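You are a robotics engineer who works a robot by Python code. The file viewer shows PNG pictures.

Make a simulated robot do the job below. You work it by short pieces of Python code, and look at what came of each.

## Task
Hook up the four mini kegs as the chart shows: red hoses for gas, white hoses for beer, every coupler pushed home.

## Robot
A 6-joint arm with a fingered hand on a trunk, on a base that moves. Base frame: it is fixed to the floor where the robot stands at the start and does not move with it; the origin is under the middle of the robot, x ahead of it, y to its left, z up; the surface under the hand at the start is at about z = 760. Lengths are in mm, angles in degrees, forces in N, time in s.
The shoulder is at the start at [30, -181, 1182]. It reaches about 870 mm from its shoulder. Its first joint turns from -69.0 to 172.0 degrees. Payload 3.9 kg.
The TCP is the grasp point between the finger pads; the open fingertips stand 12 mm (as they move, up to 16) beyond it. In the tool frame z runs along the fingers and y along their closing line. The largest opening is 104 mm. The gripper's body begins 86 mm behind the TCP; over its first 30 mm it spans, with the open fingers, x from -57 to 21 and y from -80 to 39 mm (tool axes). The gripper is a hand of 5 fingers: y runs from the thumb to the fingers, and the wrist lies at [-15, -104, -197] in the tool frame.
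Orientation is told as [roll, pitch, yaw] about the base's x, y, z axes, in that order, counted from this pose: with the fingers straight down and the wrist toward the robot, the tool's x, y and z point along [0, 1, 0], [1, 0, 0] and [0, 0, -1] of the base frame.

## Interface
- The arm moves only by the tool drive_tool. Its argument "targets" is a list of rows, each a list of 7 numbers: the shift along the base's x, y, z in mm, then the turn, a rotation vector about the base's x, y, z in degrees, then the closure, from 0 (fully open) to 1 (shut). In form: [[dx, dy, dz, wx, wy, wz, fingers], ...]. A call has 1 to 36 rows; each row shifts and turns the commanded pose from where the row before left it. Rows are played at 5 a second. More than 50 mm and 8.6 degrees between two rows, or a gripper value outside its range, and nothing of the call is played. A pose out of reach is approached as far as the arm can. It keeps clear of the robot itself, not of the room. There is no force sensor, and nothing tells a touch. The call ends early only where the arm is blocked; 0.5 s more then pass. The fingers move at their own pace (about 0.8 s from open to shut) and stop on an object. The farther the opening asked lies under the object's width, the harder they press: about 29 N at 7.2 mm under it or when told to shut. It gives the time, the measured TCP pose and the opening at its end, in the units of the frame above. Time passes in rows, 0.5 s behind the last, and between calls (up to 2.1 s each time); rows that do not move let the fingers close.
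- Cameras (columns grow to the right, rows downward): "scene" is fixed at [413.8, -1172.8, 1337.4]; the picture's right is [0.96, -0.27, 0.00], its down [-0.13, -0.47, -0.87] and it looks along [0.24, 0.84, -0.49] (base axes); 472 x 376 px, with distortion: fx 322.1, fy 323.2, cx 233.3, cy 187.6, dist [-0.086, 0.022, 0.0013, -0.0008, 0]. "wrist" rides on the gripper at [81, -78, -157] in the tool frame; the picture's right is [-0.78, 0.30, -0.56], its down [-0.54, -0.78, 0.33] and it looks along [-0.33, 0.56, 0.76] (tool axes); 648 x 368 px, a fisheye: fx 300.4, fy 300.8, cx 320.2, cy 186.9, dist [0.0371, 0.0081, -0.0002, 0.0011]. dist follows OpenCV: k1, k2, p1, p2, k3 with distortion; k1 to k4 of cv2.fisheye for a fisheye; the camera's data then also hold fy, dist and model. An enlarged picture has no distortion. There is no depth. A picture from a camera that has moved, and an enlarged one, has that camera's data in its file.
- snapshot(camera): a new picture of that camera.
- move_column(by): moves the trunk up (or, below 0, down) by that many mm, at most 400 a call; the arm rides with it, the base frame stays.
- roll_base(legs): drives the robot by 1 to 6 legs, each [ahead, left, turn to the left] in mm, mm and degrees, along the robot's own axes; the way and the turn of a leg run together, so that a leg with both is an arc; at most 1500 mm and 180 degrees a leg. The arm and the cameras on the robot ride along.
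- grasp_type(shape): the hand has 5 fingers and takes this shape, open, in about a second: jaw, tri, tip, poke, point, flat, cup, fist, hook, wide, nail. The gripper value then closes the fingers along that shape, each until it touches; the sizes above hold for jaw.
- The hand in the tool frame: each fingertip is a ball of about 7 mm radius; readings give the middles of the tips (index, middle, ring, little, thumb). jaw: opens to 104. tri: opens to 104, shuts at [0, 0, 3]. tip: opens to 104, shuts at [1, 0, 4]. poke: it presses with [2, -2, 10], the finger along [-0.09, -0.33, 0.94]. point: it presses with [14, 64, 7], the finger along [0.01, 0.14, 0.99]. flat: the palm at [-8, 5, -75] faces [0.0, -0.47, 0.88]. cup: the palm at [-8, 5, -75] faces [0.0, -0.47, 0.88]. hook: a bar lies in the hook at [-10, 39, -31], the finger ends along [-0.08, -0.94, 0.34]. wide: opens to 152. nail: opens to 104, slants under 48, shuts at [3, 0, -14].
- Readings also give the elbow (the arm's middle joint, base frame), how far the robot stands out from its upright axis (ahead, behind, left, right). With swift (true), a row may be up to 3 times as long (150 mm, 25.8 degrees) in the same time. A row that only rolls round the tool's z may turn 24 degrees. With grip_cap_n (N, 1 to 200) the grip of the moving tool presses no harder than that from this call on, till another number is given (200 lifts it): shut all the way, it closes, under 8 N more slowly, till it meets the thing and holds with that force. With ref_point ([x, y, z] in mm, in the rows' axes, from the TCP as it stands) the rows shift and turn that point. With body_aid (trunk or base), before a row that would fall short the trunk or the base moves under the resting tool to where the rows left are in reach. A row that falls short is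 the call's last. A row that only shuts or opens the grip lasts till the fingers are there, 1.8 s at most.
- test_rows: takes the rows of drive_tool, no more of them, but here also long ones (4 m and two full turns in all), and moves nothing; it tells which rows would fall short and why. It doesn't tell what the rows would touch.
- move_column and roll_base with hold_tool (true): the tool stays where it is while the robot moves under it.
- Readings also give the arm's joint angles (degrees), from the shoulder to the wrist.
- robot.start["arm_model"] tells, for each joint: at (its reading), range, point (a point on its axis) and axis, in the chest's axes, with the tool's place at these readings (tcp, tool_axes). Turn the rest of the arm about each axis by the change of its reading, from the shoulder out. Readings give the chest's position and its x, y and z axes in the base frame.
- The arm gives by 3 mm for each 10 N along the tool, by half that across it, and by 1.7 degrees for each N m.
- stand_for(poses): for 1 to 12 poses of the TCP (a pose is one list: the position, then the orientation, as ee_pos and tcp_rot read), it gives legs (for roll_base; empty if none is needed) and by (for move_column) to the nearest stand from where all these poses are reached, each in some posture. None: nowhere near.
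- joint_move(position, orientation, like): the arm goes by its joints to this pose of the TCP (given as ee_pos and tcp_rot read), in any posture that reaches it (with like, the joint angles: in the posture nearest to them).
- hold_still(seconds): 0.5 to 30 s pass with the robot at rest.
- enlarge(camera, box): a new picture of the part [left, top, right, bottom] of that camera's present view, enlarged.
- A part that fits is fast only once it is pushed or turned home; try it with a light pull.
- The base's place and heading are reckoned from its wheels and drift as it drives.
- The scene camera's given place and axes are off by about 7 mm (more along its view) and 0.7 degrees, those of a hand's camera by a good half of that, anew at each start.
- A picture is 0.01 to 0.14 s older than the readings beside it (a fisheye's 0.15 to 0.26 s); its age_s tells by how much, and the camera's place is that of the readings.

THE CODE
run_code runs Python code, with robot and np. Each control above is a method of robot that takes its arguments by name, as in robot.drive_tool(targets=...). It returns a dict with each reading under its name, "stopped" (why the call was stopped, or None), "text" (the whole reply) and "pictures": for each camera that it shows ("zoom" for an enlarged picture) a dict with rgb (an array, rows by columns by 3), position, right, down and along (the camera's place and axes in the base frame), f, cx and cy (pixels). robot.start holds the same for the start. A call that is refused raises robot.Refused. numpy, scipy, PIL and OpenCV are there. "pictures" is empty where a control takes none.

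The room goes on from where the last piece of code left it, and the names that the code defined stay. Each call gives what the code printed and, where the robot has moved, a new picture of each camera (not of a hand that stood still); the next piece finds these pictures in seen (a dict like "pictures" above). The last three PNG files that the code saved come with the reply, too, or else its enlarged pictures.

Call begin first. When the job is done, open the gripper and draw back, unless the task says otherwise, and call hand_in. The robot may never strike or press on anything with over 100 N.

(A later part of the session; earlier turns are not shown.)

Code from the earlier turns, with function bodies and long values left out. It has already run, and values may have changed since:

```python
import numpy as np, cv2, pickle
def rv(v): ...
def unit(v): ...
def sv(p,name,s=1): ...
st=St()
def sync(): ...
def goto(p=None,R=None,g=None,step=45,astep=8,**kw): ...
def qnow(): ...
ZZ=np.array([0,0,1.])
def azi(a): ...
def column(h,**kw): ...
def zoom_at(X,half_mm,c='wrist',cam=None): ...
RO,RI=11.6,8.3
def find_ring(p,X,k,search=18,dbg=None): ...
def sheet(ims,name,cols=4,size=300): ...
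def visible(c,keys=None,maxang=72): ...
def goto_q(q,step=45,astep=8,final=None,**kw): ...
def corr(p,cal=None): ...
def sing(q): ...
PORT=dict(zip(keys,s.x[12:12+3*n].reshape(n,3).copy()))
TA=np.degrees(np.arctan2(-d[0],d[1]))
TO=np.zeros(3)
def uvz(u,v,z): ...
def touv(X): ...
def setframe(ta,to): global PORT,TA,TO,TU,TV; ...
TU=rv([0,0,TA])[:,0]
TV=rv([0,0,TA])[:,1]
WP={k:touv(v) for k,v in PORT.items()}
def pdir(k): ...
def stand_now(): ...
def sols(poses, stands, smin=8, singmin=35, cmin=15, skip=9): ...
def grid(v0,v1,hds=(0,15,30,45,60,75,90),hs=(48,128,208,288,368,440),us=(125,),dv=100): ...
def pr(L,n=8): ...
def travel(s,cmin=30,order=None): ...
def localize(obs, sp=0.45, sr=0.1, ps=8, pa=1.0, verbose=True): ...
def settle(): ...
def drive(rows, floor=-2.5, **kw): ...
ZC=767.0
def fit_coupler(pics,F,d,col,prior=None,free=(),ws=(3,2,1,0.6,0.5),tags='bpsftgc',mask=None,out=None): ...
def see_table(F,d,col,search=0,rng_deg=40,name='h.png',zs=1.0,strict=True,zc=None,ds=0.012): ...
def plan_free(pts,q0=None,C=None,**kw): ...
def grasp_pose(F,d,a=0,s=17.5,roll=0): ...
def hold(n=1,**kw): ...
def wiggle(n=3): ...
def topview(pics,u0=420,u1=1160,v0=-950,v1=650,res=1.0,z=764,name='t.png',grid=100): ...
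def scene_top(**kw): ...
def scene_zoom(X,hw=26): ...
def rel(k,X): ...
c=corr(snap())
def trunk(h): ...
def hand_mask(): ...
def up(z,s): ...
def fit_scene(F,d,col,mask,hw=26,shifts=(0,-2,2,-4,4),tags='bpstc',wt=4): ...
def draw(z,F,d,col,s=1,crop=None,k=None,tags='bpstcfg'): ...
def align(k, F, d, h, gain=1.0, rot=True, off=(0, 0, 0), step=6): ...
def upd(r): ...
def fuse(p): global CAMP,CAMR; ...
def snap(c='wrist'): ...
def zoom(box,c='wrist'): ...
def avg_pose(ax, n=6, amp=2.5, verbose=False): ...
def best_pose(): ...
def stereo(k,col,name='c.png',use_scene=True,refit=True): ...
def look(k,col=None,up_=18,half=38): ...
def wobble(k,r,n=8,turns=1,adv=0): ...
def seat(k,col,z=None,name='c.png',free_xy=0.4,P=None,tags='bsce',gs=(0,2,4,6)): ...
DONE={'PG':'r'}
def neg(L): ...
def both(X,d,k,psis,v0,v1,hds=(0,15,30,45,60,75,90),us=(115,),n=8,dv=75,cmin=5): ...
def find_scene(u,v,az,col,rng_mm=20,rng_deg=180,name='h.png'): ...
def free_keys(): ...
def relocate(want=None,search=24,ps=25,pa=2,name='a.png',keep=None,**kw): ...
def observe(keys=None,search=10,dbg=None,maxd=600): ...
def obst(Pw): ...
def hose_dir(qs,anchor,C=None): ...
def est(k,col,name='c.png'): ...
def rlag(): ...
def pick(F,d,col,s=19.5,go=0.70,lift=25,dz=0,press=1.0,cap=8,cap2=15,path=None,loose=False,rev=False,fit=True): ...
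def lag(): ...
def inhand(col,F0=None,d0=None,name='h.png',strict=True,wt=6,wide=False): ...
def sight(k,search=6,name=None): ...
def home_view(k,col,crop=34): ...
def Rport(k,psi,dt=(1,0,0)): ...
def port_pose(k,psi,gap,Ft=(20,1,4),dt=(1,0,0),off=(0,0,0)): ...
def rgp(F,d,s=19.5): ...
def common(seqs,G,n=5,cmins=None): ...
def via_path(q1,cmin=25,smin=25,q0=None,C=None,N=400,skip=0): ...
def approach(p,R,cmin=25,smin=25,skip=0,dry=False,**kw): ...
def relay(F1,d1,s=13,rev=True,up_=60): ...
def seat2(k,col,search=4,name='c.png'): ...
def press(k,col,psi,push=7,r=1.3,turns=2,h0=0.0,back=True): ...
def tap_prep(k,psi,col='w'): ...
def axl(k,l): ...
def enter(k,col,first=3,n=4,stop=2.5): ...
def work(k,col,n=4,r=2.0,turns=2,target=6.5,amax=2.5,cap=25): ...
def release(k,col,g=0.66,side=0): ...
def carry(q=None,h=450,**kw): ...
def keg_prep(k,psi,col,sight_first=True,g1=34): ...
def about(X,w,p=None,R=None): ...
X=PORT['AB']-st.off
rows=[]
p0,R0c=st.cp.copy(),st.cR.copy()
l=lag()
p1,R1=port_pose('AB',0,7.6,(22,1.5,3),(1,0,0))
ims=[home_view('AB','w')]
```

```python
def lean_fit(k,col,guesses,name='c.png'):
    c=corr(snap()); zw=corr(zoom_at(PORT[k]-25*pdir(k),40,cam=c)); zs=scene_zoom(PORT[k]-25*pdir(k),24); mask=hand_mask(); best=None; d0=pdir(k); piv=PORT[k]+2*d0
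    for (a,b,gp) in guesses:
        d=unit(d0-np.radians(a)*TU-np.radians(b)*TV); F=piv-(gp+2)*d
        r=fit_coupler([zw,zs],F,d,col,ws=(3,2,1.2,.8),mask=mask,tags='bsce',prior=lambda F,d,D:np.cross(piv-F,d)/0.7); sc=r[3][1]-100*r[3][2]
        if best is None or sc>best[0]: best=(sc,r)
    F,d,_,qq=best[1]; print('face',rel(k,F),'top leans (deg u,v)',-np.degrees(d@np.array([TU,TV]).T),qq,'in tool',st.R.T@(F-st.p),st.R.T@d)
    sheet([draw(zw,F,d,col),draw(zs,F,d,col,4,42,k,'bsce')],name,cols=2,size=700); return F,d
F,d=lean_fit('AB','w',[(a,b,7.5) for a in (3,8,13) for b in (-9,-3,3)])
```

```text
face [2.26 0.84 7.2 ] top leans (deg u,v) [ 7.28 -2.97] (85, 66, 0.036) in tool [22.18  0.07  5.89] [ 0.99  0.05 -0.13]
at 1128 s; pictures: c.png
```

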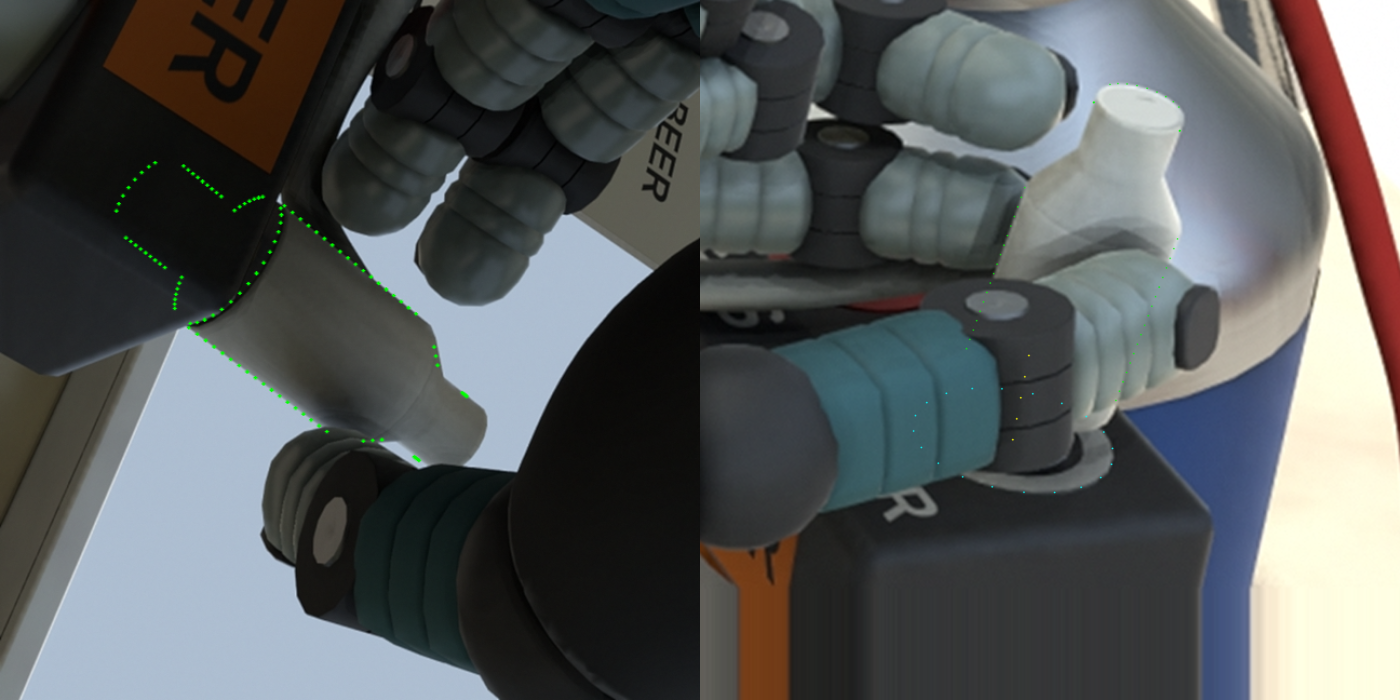

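```python
goto(st.cp+7*st.R[:,2]-2*st.R[:,1],step=3)
goto(g=0.8,grip_cap_n=8); st.g=1.0; hold(); hold(5); hold(3); print(st.r['finger_gap'],lag(),st.r['fingertips'])
goto(st.cp-4*st.R[:,2]+1*st.R[:,1],step=1.5); hold(2,grip_cap_n=18); print(st.r['finger_gap'],lag())
F,d=lean_fit('AB','w',[(a,b,7.2) for a in (0,4) for b in (-3,2)])
```

```text
5.7 [-0.65  1.53  0.79] [[8.4, 10.0, 5.7], [-9.0, 7.6, 3.8], [-26.0, -4.5, -65.8], [-37.3, -4.9, -69.9], [0.3, -14.7, 3.7]]
5.0 [0.27 1.   0.47]
face [-0.03 -0.15  7.71] top leans (deg u,v) [-2.91 -7.86] (66, 61, 0.044) in tool [22.39  1.33 -0.4 ] [0.99 0.14 0.05]
at 1138 s; pictures: scene, wrist, c.png
```

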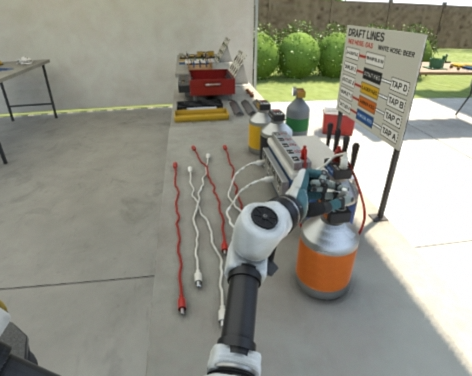

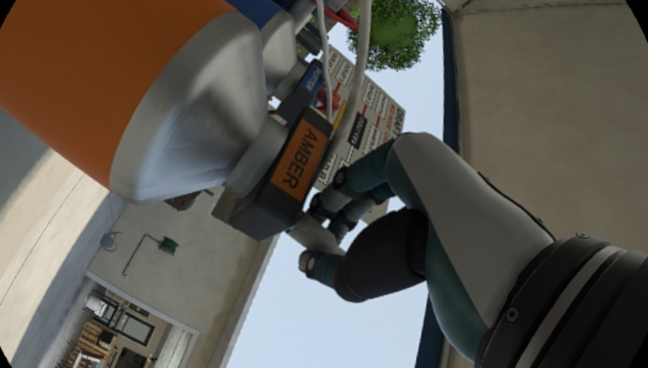

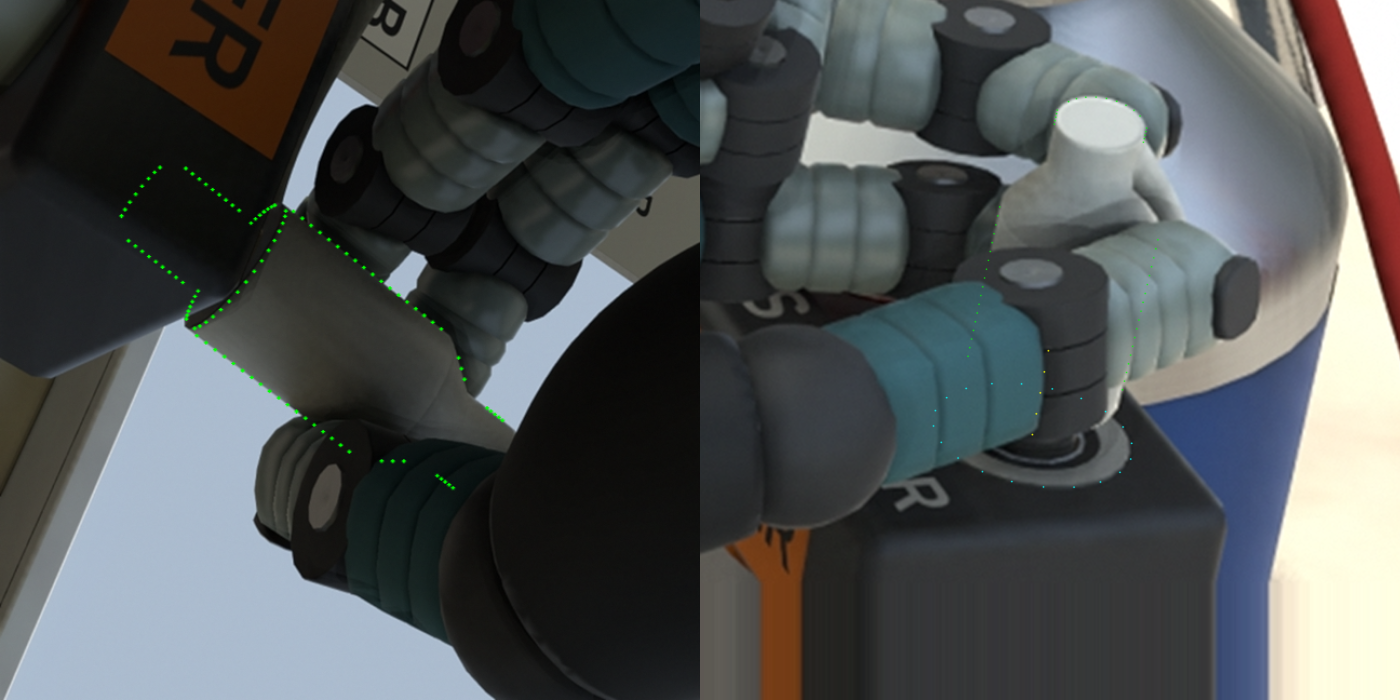

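```python
goto(st.cp+1.3*TU+3.5*TV,step=1.2); st.l=lag(); print(st.l)
ims=[home_view('AB','w')]+work('AB','w',n=5,r=1.8,turns=1,target=5.5,cap=25)
sheet(ims,'c.png',cols=3,size=450)
```

```text
[-0.2   0.29  0.28]
adv 2.5 [0.53 1.36 3.21] [ 0.18 -0.21  0.16] 2.4
adv 2.3 [-0.31  1.55  4.16] [ 0.14 -0.37  0.11] 2.4
adv 1.3 [-0.76  1.15  5.18] [ 0.2  -0.25  0.14] 2.4
adv 0.3 [-0.02  2.21  4.39] [ 0.2  -0.17  0.13] 2.4
adv 1.1 [0.72 0.37 5.08] [ 0.22 -0.3   0.24] 2.3
at 1154 s; pictures: scene, wrist, c.png
```

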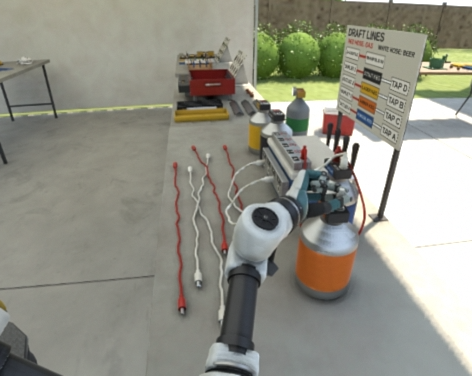

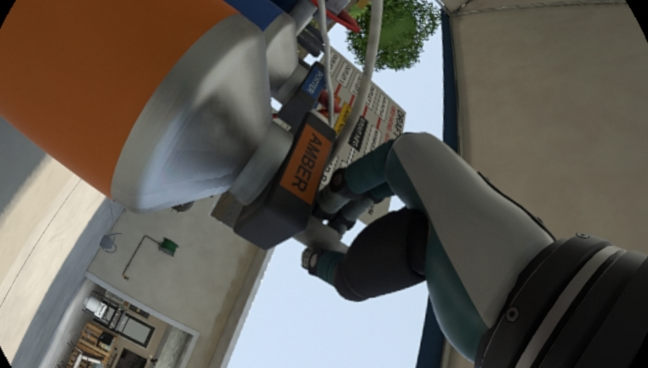

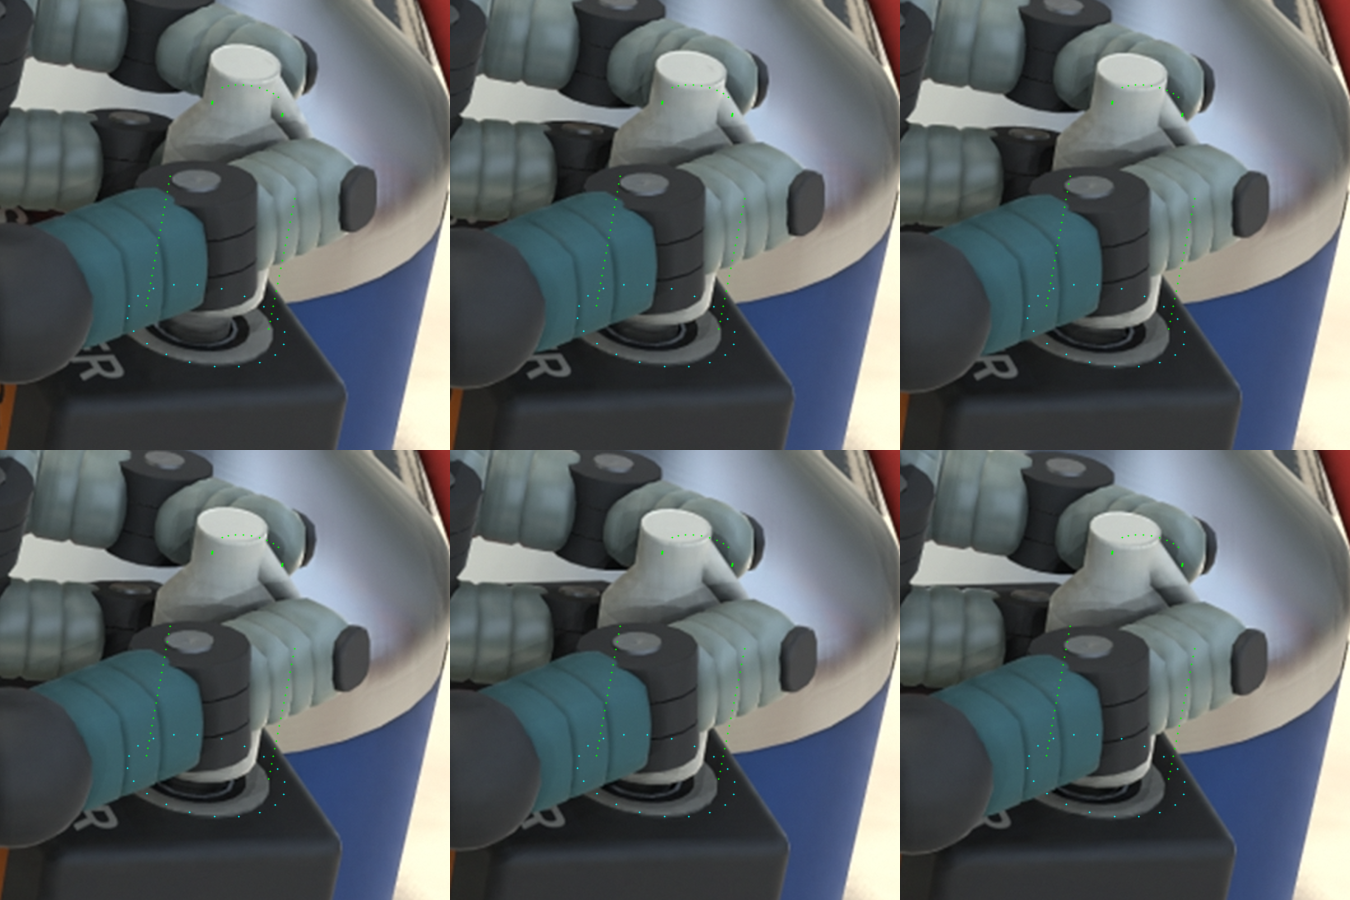

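```python
ims=work('AB','w',n=6,r=2.0,turns=1,target=7,cap=None)
sheet(ims,'c.png',cols=3,size=450)
```

```text
adv 1.9 [0.44 0.25 5.43] [ 0.3  -0.4   0.24] 2.3
adv 1.6 [-0.64  0.61  5.51] [ 0.22 -0.47  0.24] 2.3
adv 1.5 [0.17 1.04 6.59] [ 0.19 -0.47  0.27] 2.3
adv 0.4 [0.25 0.72 6.11] [ 0.17 -0.39  0.26] 2.3
adv 0.9 [1.41 0.45 6.2 ] [ 0.15 -0.39  0.21] 2.1
adv 0.8 [ 1.01 -0.15  5.59] [ 0.23 -0.52  0.25] 2.1
at 1168 s; pictures: scene, wrist, c.png
```

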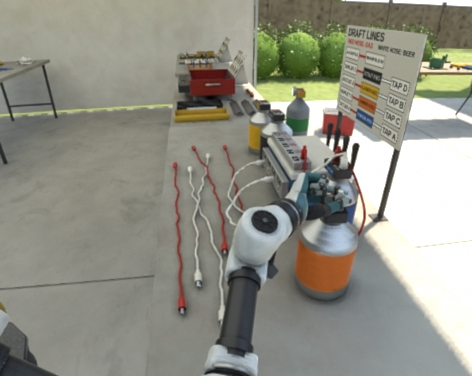

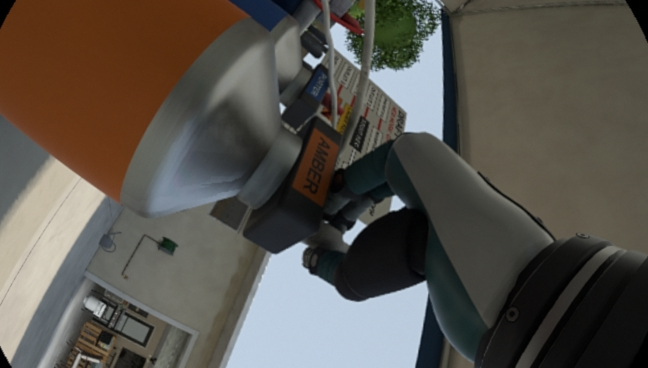

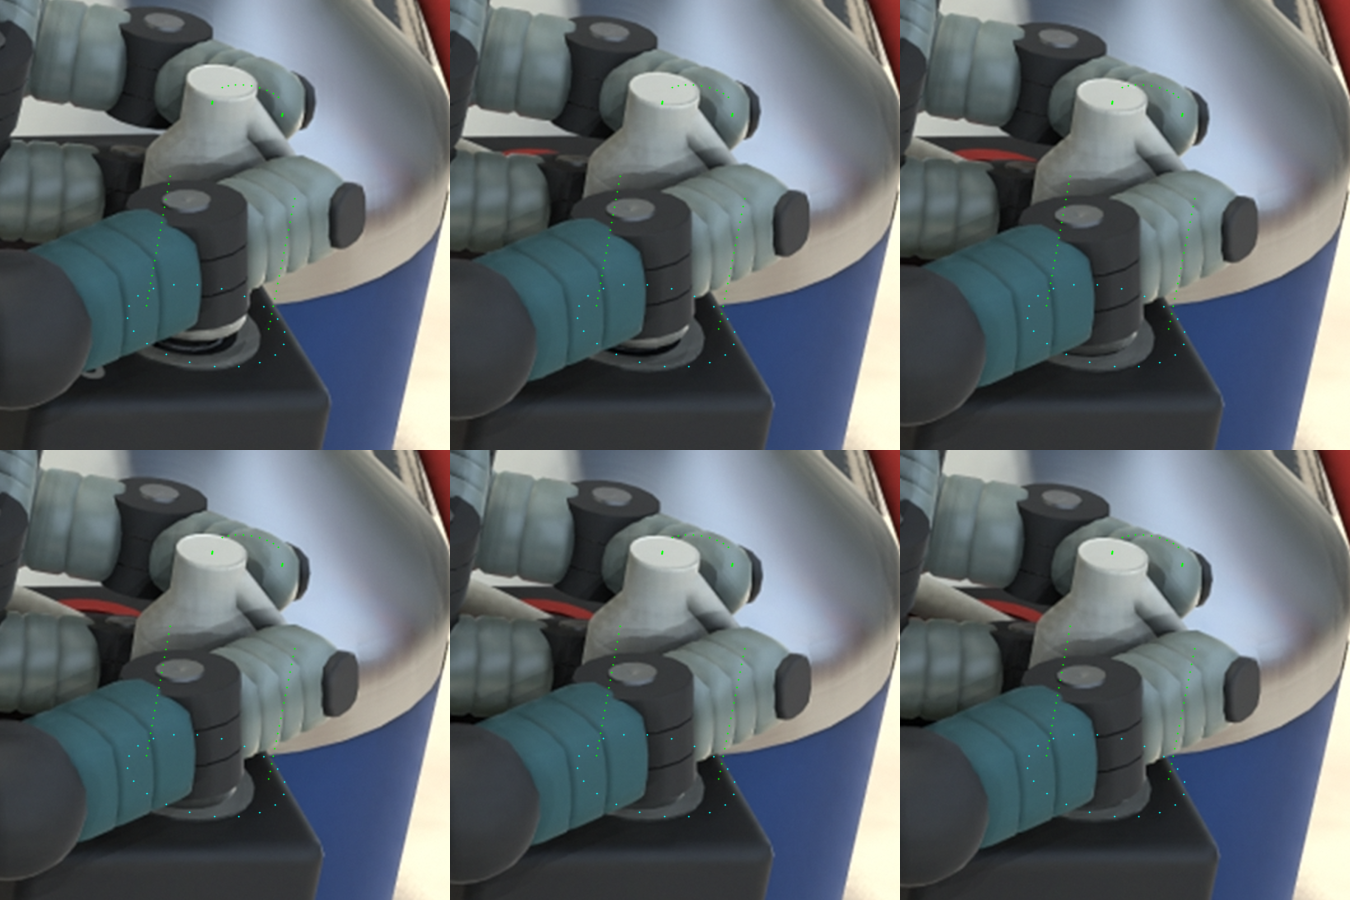

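```python
release('AB','w',g=0.66)
goto(st.cp-30*st.R[:,2]+40*ZZ,step=15); settle()
z=scene_zoom(PORT['AB']+20*TV+10*ZZ,30); dbg=[]
fg=find_ring(z,PORT['AG'],'AG',search=10,dbg=dbg); print(fg and rel('AG',fg['Y']))
WP['AB']=WP['AB']+np.array([-4.2,2.0,0]); setframe(TA,TO)
X=seat2('AB','w'); sv(z,'c1.png')
```

```text
[ 1.6  -0.31  0.  ]
ring [-2.36 -1.79  0.  ] 50 0.021
AB face [ 0.   -0.01  0.2 ] lean [ 0.35 -0.06  0.  ] (48, 48, 0.05)
at 1179 s; pictures: scene, wrist, c.png, c1.png
```

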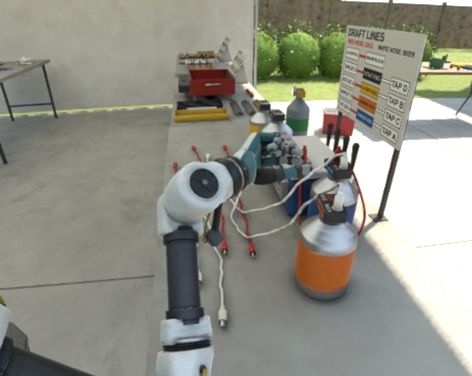

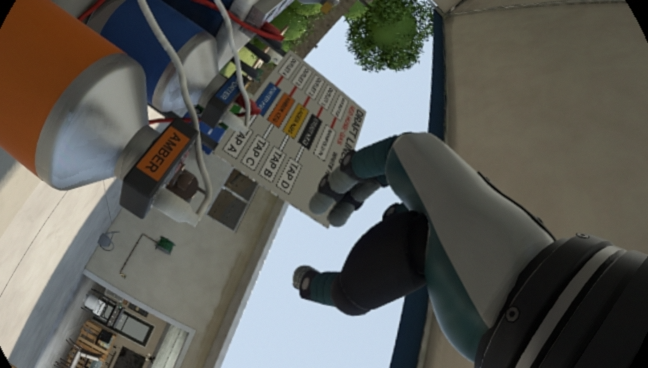

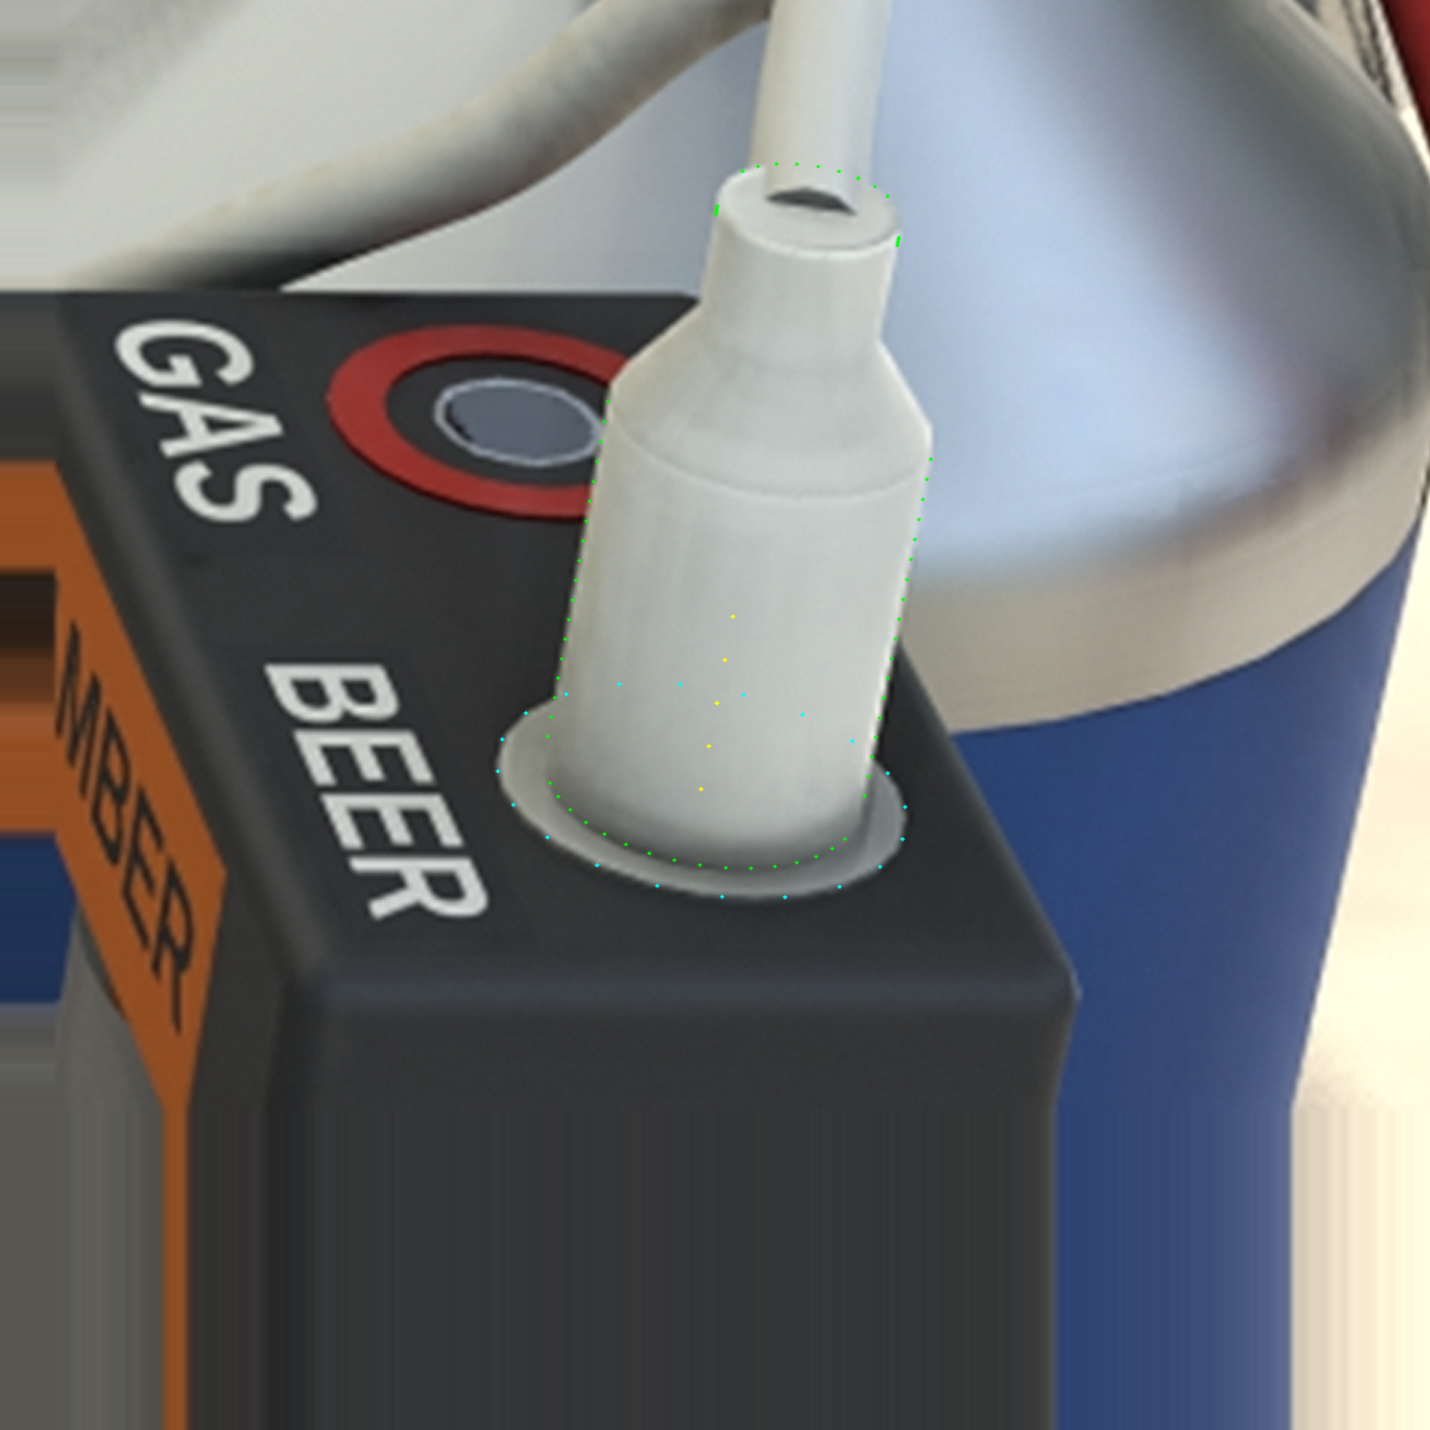

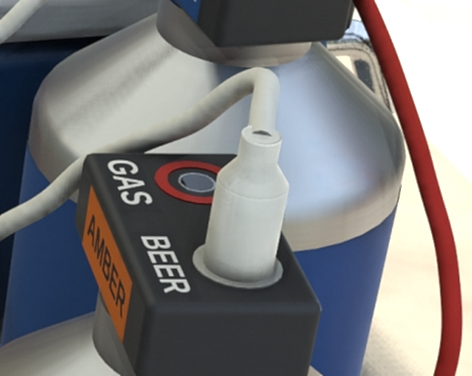

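```python
DONE['AB']='w'; WP0={'AB':(842.7,-609.8),'AG':(841.2,-567.9),'PB':(929.8,-430),'PG':(929.5,-388)}
WP['AB']=touv(X); WP['AG']=touv(fg['Y']); setframe(TA,TO); print(WP['AB'],WP['AG'],np.linalg.norm(WP['AB']-WP['AG']))
carry()
travel((115,350,30,450))
relocate(['LG','LB','SG','SB'],search=40)
im=scene_top(v0=-800,v1=450)
```

```text
[ 836.12 -609.63  986.52] [ 842.78 -568.17  986.51] 41.98706789051336
stand [127. 361.  30. 449.] move_first 83
loc [['LG', 'LB', 'SG', 'SB', 'IN', 'M1', 'M2']] shift [ 9.77 18.98  0.  ] dyaw 0.99 maxres 0.5
at 1197 s; pictures: scene, wrist, a.png, t.png
```

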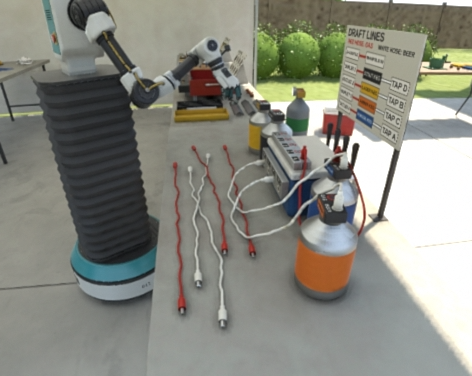

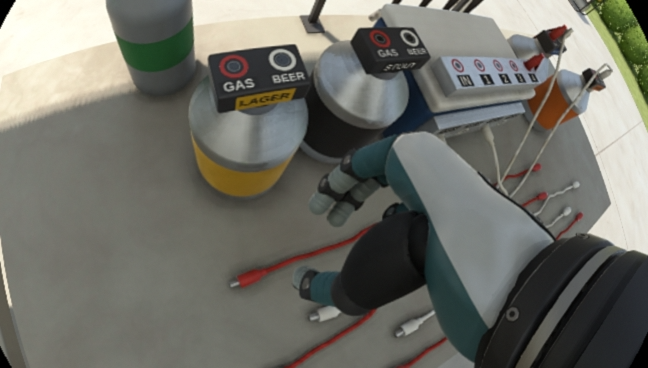

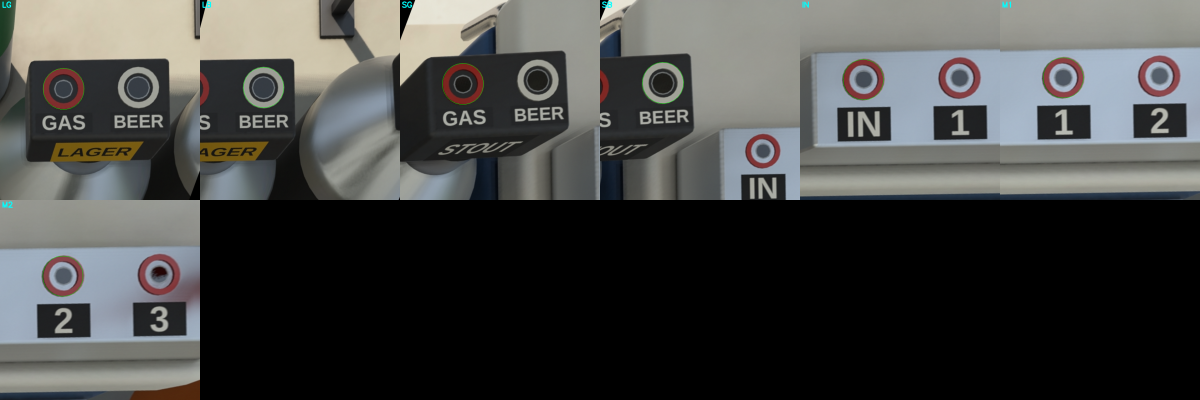

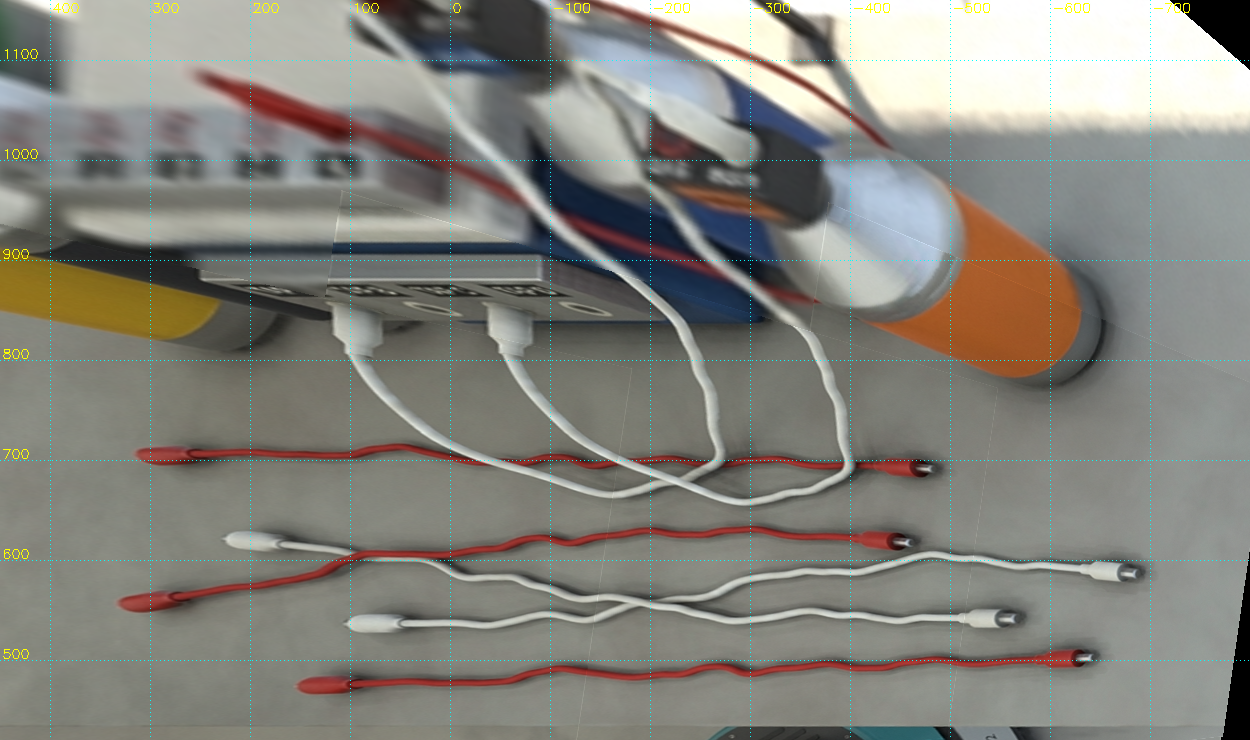

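```python
F,d=find_scene(558,298,98,'r',rng_mm=14,rng_deg=20,name=None)
g,Rg=grasp_pose(F,d,s=19.5); F1=uvz(672,385,ZC); d1=azi(82); g1,R1=grasp_pose(F1,d1,s=19.5)
for h in (345,400,449): pr(neg(sols([(g+[0,0,100],Rg),(g,Rg),(g1+[0,0,50],R1),(g1,R1)],[(*stand_now()[:3],h)],cmin=0,smin=0)))
st.g=0.7; column(400)
approach(g+[0,0,80],Rg,step=35,astep=7); settle()
F,d=see_table(F,d,'r',search=20,rng_deg=15,zs=0.4,strict=False)
pick(F,d,'r',lift=35)
```

```text
scene F [556.99 302.23 766.92] az 100 (88, 40, 0.16)
Traceback (most recent call last):
  File "code190", line 5, in <module>
    approach(g+[0,0,80],Rg,step=35,astep=7); settle()
    ~~~~~~~~^^^^^^^^^^^^^^^^^^^^^^^^^^^^^^^
AssertionError: no posture
at 1199 s; pictures: scene, wrist, 1912_zoom.png
```

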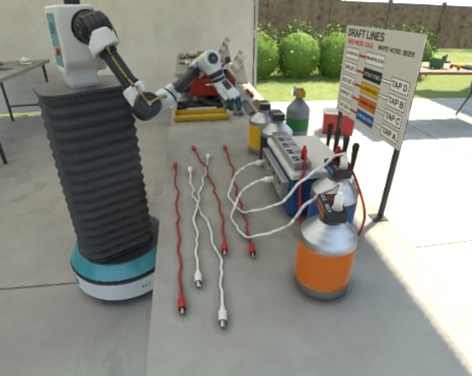

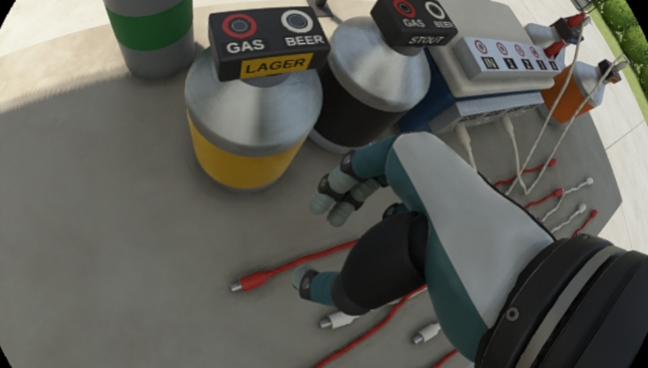

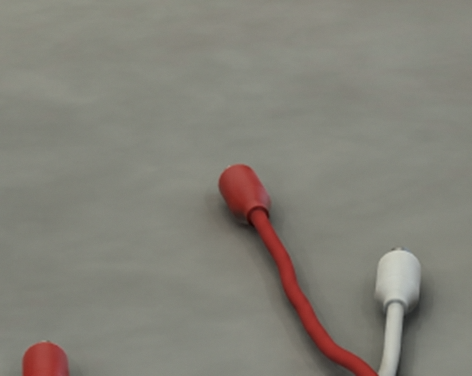

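```python
Tr2=touv(F); 
F1=uvz(672,360,ZC); g1,R1=grasp_pose(F1,azi(85),s=19.5)
gw,Rw=grasp_pose(uvz(620,197,ZC),azi(85),s=19.5)
G=grid(150,650,us=(40,115),hds=(0,15,30,45,60),hs=(345,400,450),dv=50)
ks,Ls=common([[(g+[0,0,80],Rg),(g,Rg),(g1+[0,0,50],R1),(g1,R1)],[(gw+[0,0,80],Rw),(gw,Rw)]],G,n=6)
```

```text
[33, 55]
(115, 650, 15) | 28 h450 [-30.  54. 103.  31. -33.  29.] c42 | 28 h450 [-16.  55.  83.  42. -35.  23.] c42
(40, 650, 15) | 28 h400 [-13.  54.  99.  42. -45.  17.] c42 | 28 h345 [ -1.  61.  84.  50. -49.  20.] c42
(40, 200, 60) | 26 h400 [-19.  30. 118.  -5. -79.  65.] c42 | 34 h450 [-32.  47. 107.   1. -66.  93.] c42
(40, 500, 30) | 25 h450 [-25.  44. 106.  14. -46.  44.] c42 | 32 h450 [-23.  54.  90.  21. -40.  56.] c42
(40, 600, 15) | 24 h345 [-13.  58. 112.  38. -53.  30.] c42 | 36 h400 [  3.  47.  82.  36. -52.  18.] c42
(40, 550, 30) | 25 h450 [-35.  55. 103.  16. -35.  54.] c42 | 24 h450 [-29.  60.  86.  26. -31.  58.] c42
at 1199 s; pictures: none, as the robot has not moved
```

```python
carry()
travel((40,200,58,450))
relocate(['LG','LB','SG','SB'],search=30,name=None)
F=uvz(*Tr2); d=azi(100); g,Rg=grasp_pose(F,d,s=19.5)
st.g=0.7; column(410)
approach(g+[0,0,70],Rg,step=35,astep=7); settle()
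F,d=see_table(F,d,'r',search=20,rng_deg=15,zs=0.4,strict=False)
pick(F,d,'r',lift=35)
```

```text
stand [ 45. 201.  58. 448.] move_first 84
loc [['LG', 'LB', 'SG', 'SB', 'IN', 'M1', 'M2']] shift [ -2.75 -11.64   0.  ] dyaw -0.72 maxres 0.4
via [ 813.  246. 1037.]
table F [557.32 298.8  766.15] az 100.1 dz -0.02 (108, 90, 0.044) score 0.91
table F [557.57 298.82 766.41] az 99.8 dz -0.03 (106, 88, 0.025) score 0.0
down [-0.25  0.35  0.91]
closed 18.1 [0.63 0.14 0.2 ]
inhand F [19.35  2.31  5.95] tip [32.85  2.23  5.85] tilt -0.4 yaw -0.3 (91, 80, 0.045) gap 15.3
[[8.5, 14.5, 2.9], [-8.9, 14.7, 3.5], [-25.2, -5.5, -65.5], [-36.4, -4.5, -70.4], [1.1, -12.2, 2.0]]
at 1225 s; pictures: scene, wrist, h.png
```

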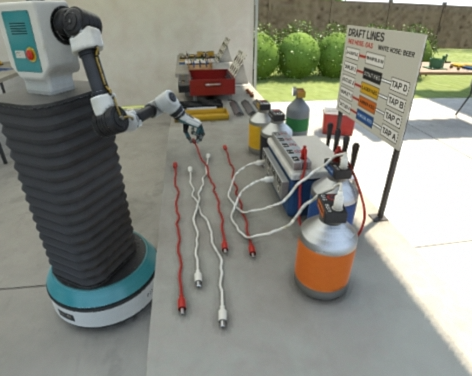

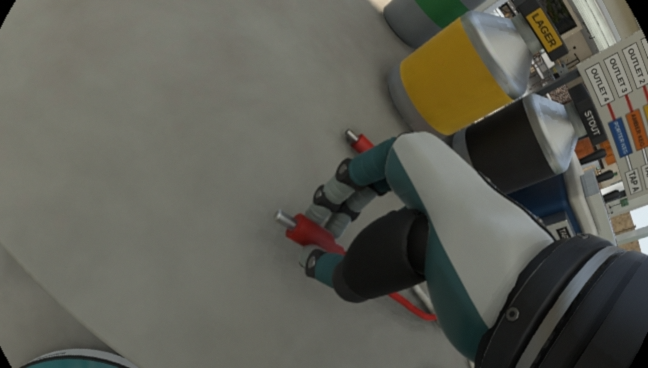

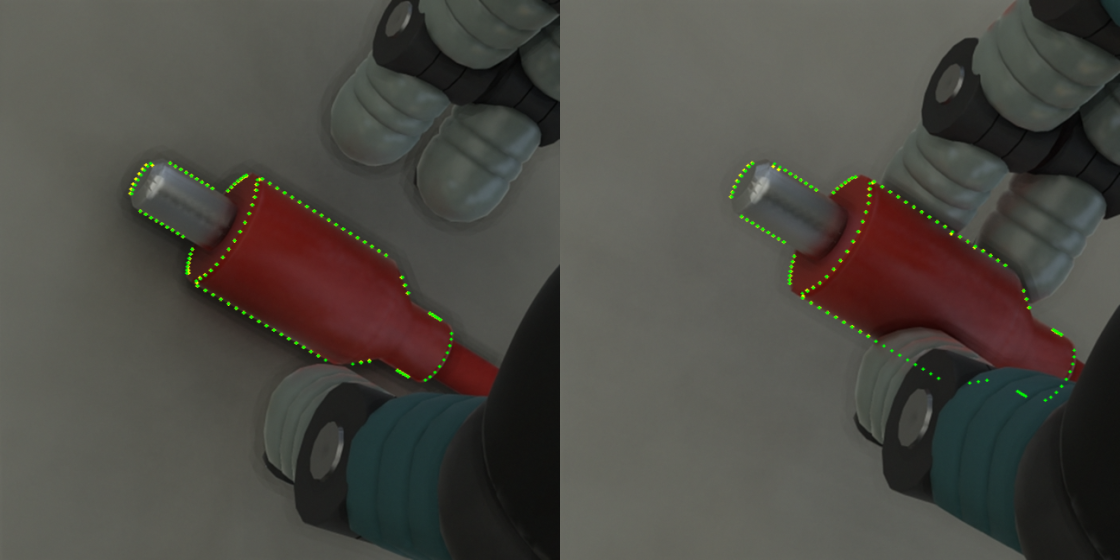

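```python
goto(st.cp+50*ZZ,step=15)
F1=uvz(676,372,ZC); d1=azi(85); g1,R1=grasp_pose(F1,d1,s=19.5)
goto(g1+[0,0,85],R1,step=15,astep=4)
relay(F1,d1,s=19.5,rev=False,up_=90)
gw,Rw=grasp_pose(uvz(620,197,ZC),azi(85),s=19.5)
approach(gw+[0,0,80],Rw,step=30,astep=6); settle()
im=scene_top(v0=-750,v1=500)
```

```text
at 1242 s; pictures: scene, wrist, t.png
```

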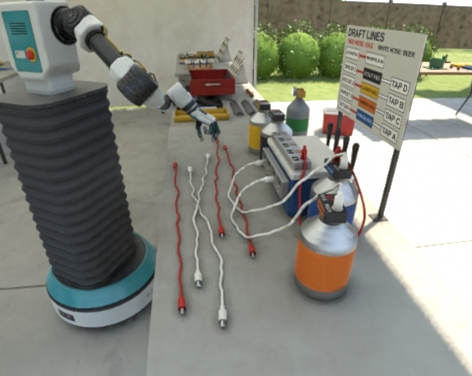

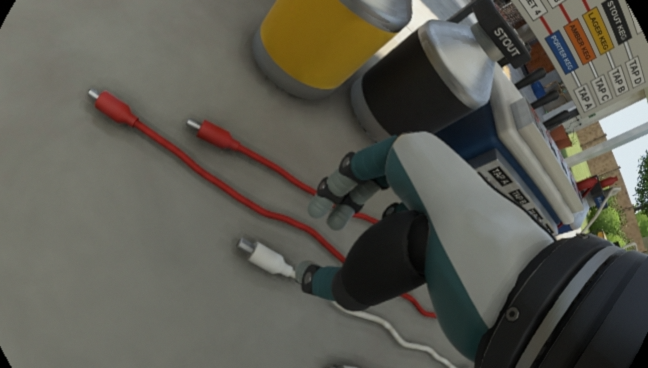

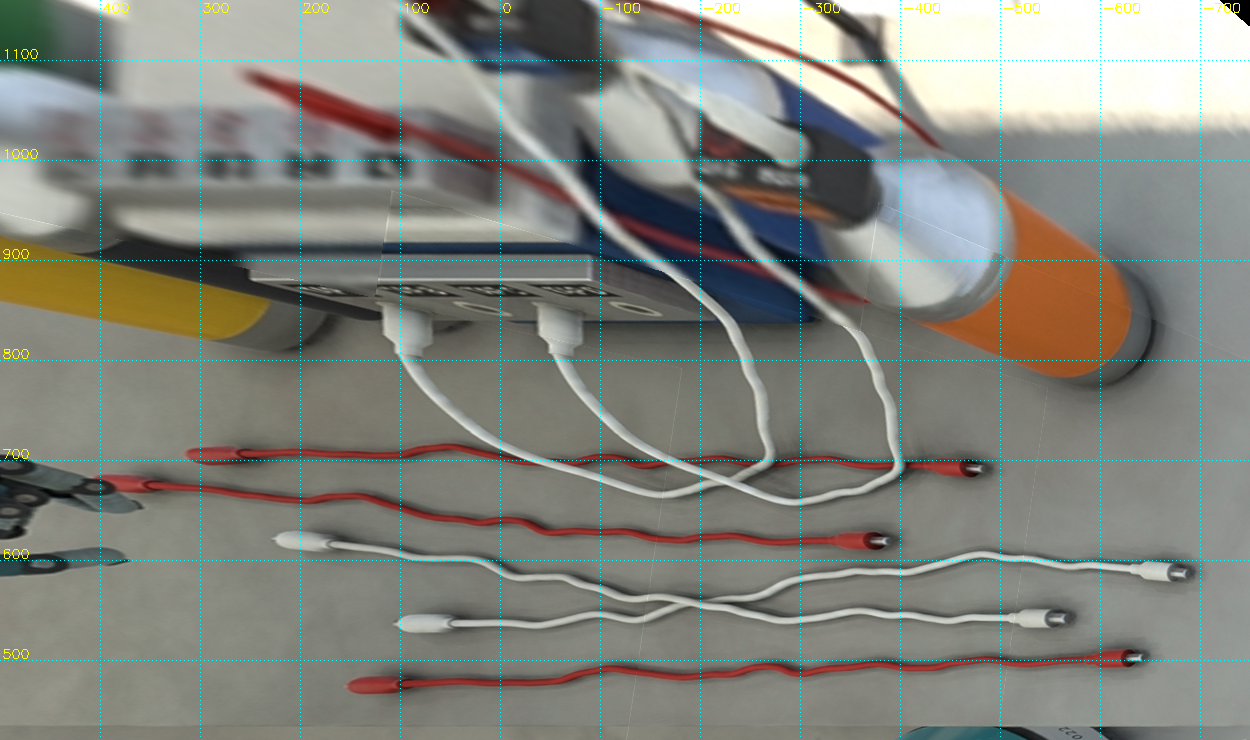

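```python
F,d=see_table(uvz(620,197,ZC),azi(85),'w',search=15,rng_deg=15,zs=0.4,strict=False)
pick(F,d,'w',lift=35)
G=grid(-150,100,us=(115,),hds=(35,40,45,50),hs=(420,450),dv=25)
pr(neg(sols([port_pose('D',6,gp,st.Ft,st.dt) for gp in (0,60,125)],G,cmin=-5)),5)
```

```text
table F [620.65 193.62 767.9 ] az 83.6 dz -0.01 (108, 102, 0.025) score 0.86
table F [620.66 193.32 766.95] az 83.4 dz -0.01 (108, 102, 0.02) score 0.0
down [0.15 0.88 1.03]
closed 15.8 [ 0.29 -0.56  0.  ]
inhand F [19.89  2.09  4.88] tip [33.39  2.04  5.15] tilt 1.2 yaw -0.2 (89, 83, 0.035) gap 15.4
[[7.8, 14.8, 5.2], [-8.9, 14.0, 3.1], [-25.7, -5.0, -65.4], [-37.1, -6.6, -70.1], [-0.4, -12.2, 2.3]]
23 (115, 25, 45, 450) [ 11.  45.  53.  17. -86. 115.] [-31.  61.  96.  38. -87. 147.] 15
21 (115, 0, 45, 450) [ 13.  43.  54.  14. -88. 116.] [-25.  55.  96.  33. -93. 145.] 15
20 (115, 50, 40, 420) [ 17.  44.  54.  12. -89. 109.] [-27.  63.  98.  39. -90. 143.] 15
19 (115, -50, 50, 450) [  7.  45.  61.  19. -92. 123.] [-28.  56. 100.  36. -94. 152.] 15
18 (115, 25, 40, 420) [ 19.  41.  55.  10. -91. 110.] [-21.  56.  98.  33. -96. 140.] 15
at 1252 s; pictures: scene, wrist, h.png
```

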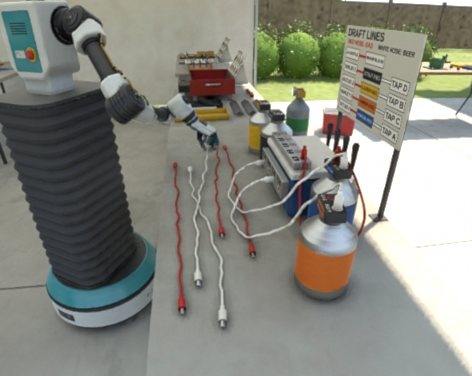

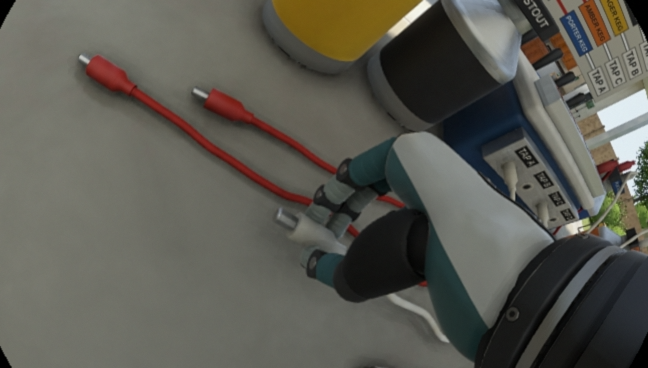

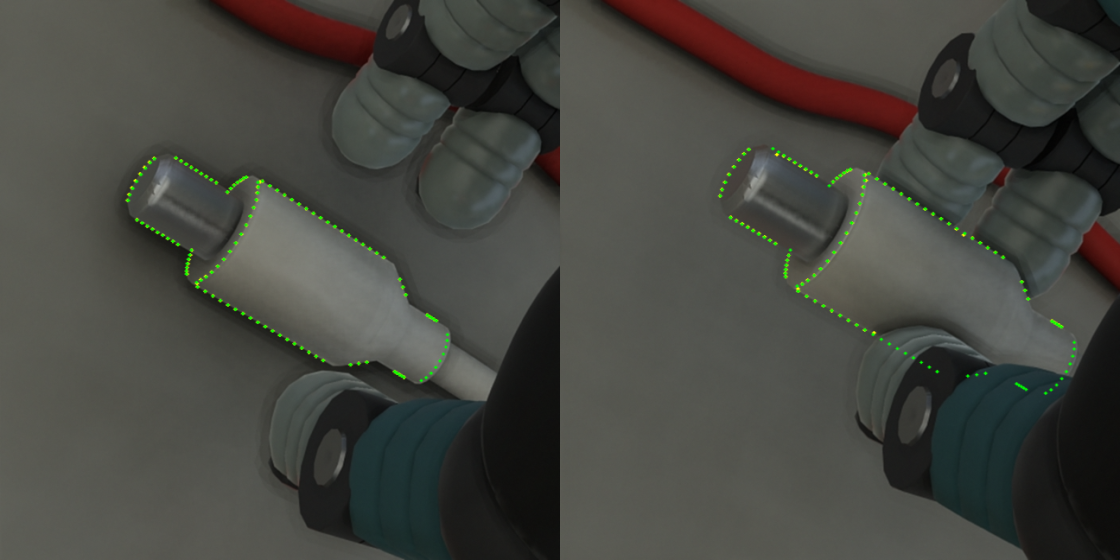

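```python
column(448)
qs=plan_free([(610,150,930)]); sync(); goto_q(qs[0],step=18,astep=4)
travel((115,10,45,448),cmin=25)
print(touv(st.p),st.r['finger_gap'],visible(corr(snap()),free_keys()))
try: relocate(search=25)
except AssertionError as e: print(e)
```

```text
[-38.  49. 119. -15. -83.  82.] [610. 150. 930.] pin [-0.   1.  -0.3] [ 98.  57. 184.]
stand [118.  10.  46. 448.] turn_first 120
[ 655.53 -173.65  927.3 ] 14.0 ['B']
too few rings
at 1259 s; pictures: scene, wrist, a.png
```

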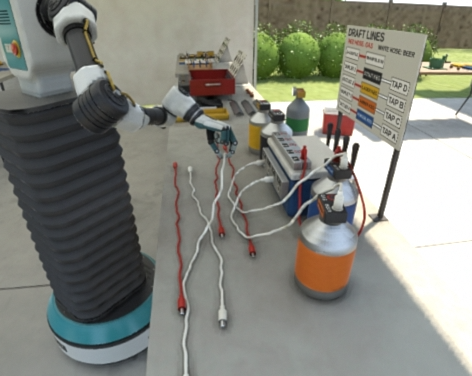

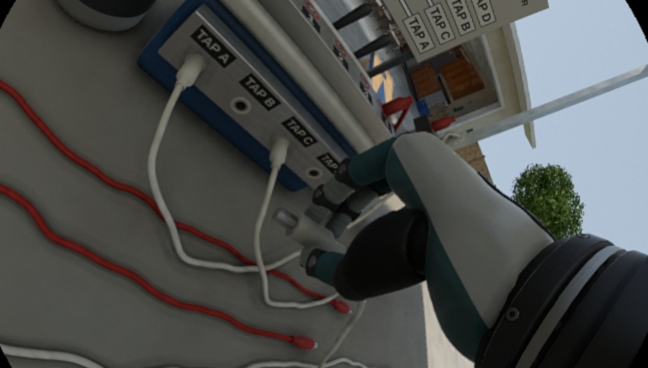

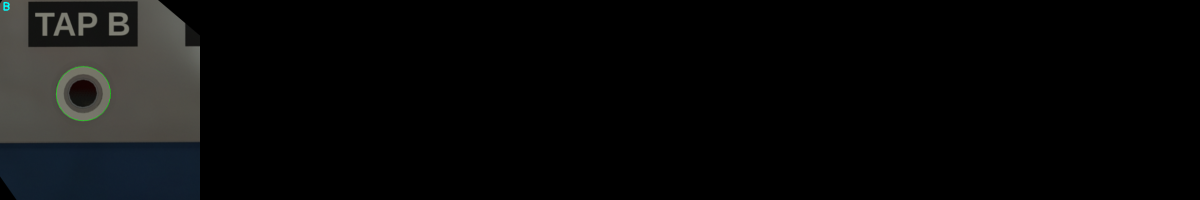

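```python
o=observe(['B'],search=25); f,_=sight('D',search=20)
if f and f['rms']<0.15 and f['n']>55 and abs(f['rad']-RO)<0.7: o.append(f)
st.obs=[o]; localize(st.obs,ps=20,pa=1.0)
psi=6; p,R=port_pose('D',psi,110,st.Ft,st.dt)
pw=p+110*TV+45*ZZ
L=[l for l in sols([(pw,R)],[stand_now()],cmin=-50,smin=-20,singmin=0) if l[2][0][4]<0]; print([(l[2][0].round().tolist(),round(l[3]),round(sing(l[2][0])[0])) for l in L])
approach(pw,R,step=15,astep=4,cmin=20); settle()
c=corr(snap()); z=corr(zoom_at(uvz(520,-880,ZC),200,cam=c)); im=topview([z],u0=350,u1=800,v0=-1100,v1=-550,res=0.7,z=762)
```

```text
D ring at [ 0.   10.22  3.27] across ray [ 4.88  5.7  -0.5 ] rad 11.15 rms 0.05 90 0.35
loc [['B', 'D']] shift [4.83 4.57 0.  ] dyaw 0.51 maxres 0.7
[([-6.0, 42.0, 98.0, 20.0, -114.0, 137.0], 126, 85), ([-68.0, 125.0, 106.0, 81.0, -49.0, -177.0], 126, 85)]
Traceback (most recent call last):
  File "code196", line 7, in <module>
    approach(pw,R,step=15,astep=4,cmin=20); settle()
    ~~~~~~~~^^^^^^^^^^^^^^^^^^^^^^^^^^^^^^
AssertionError: no posture
at 1259 s; pictures: 2000_zoom.png, 2002_zoom.png
```

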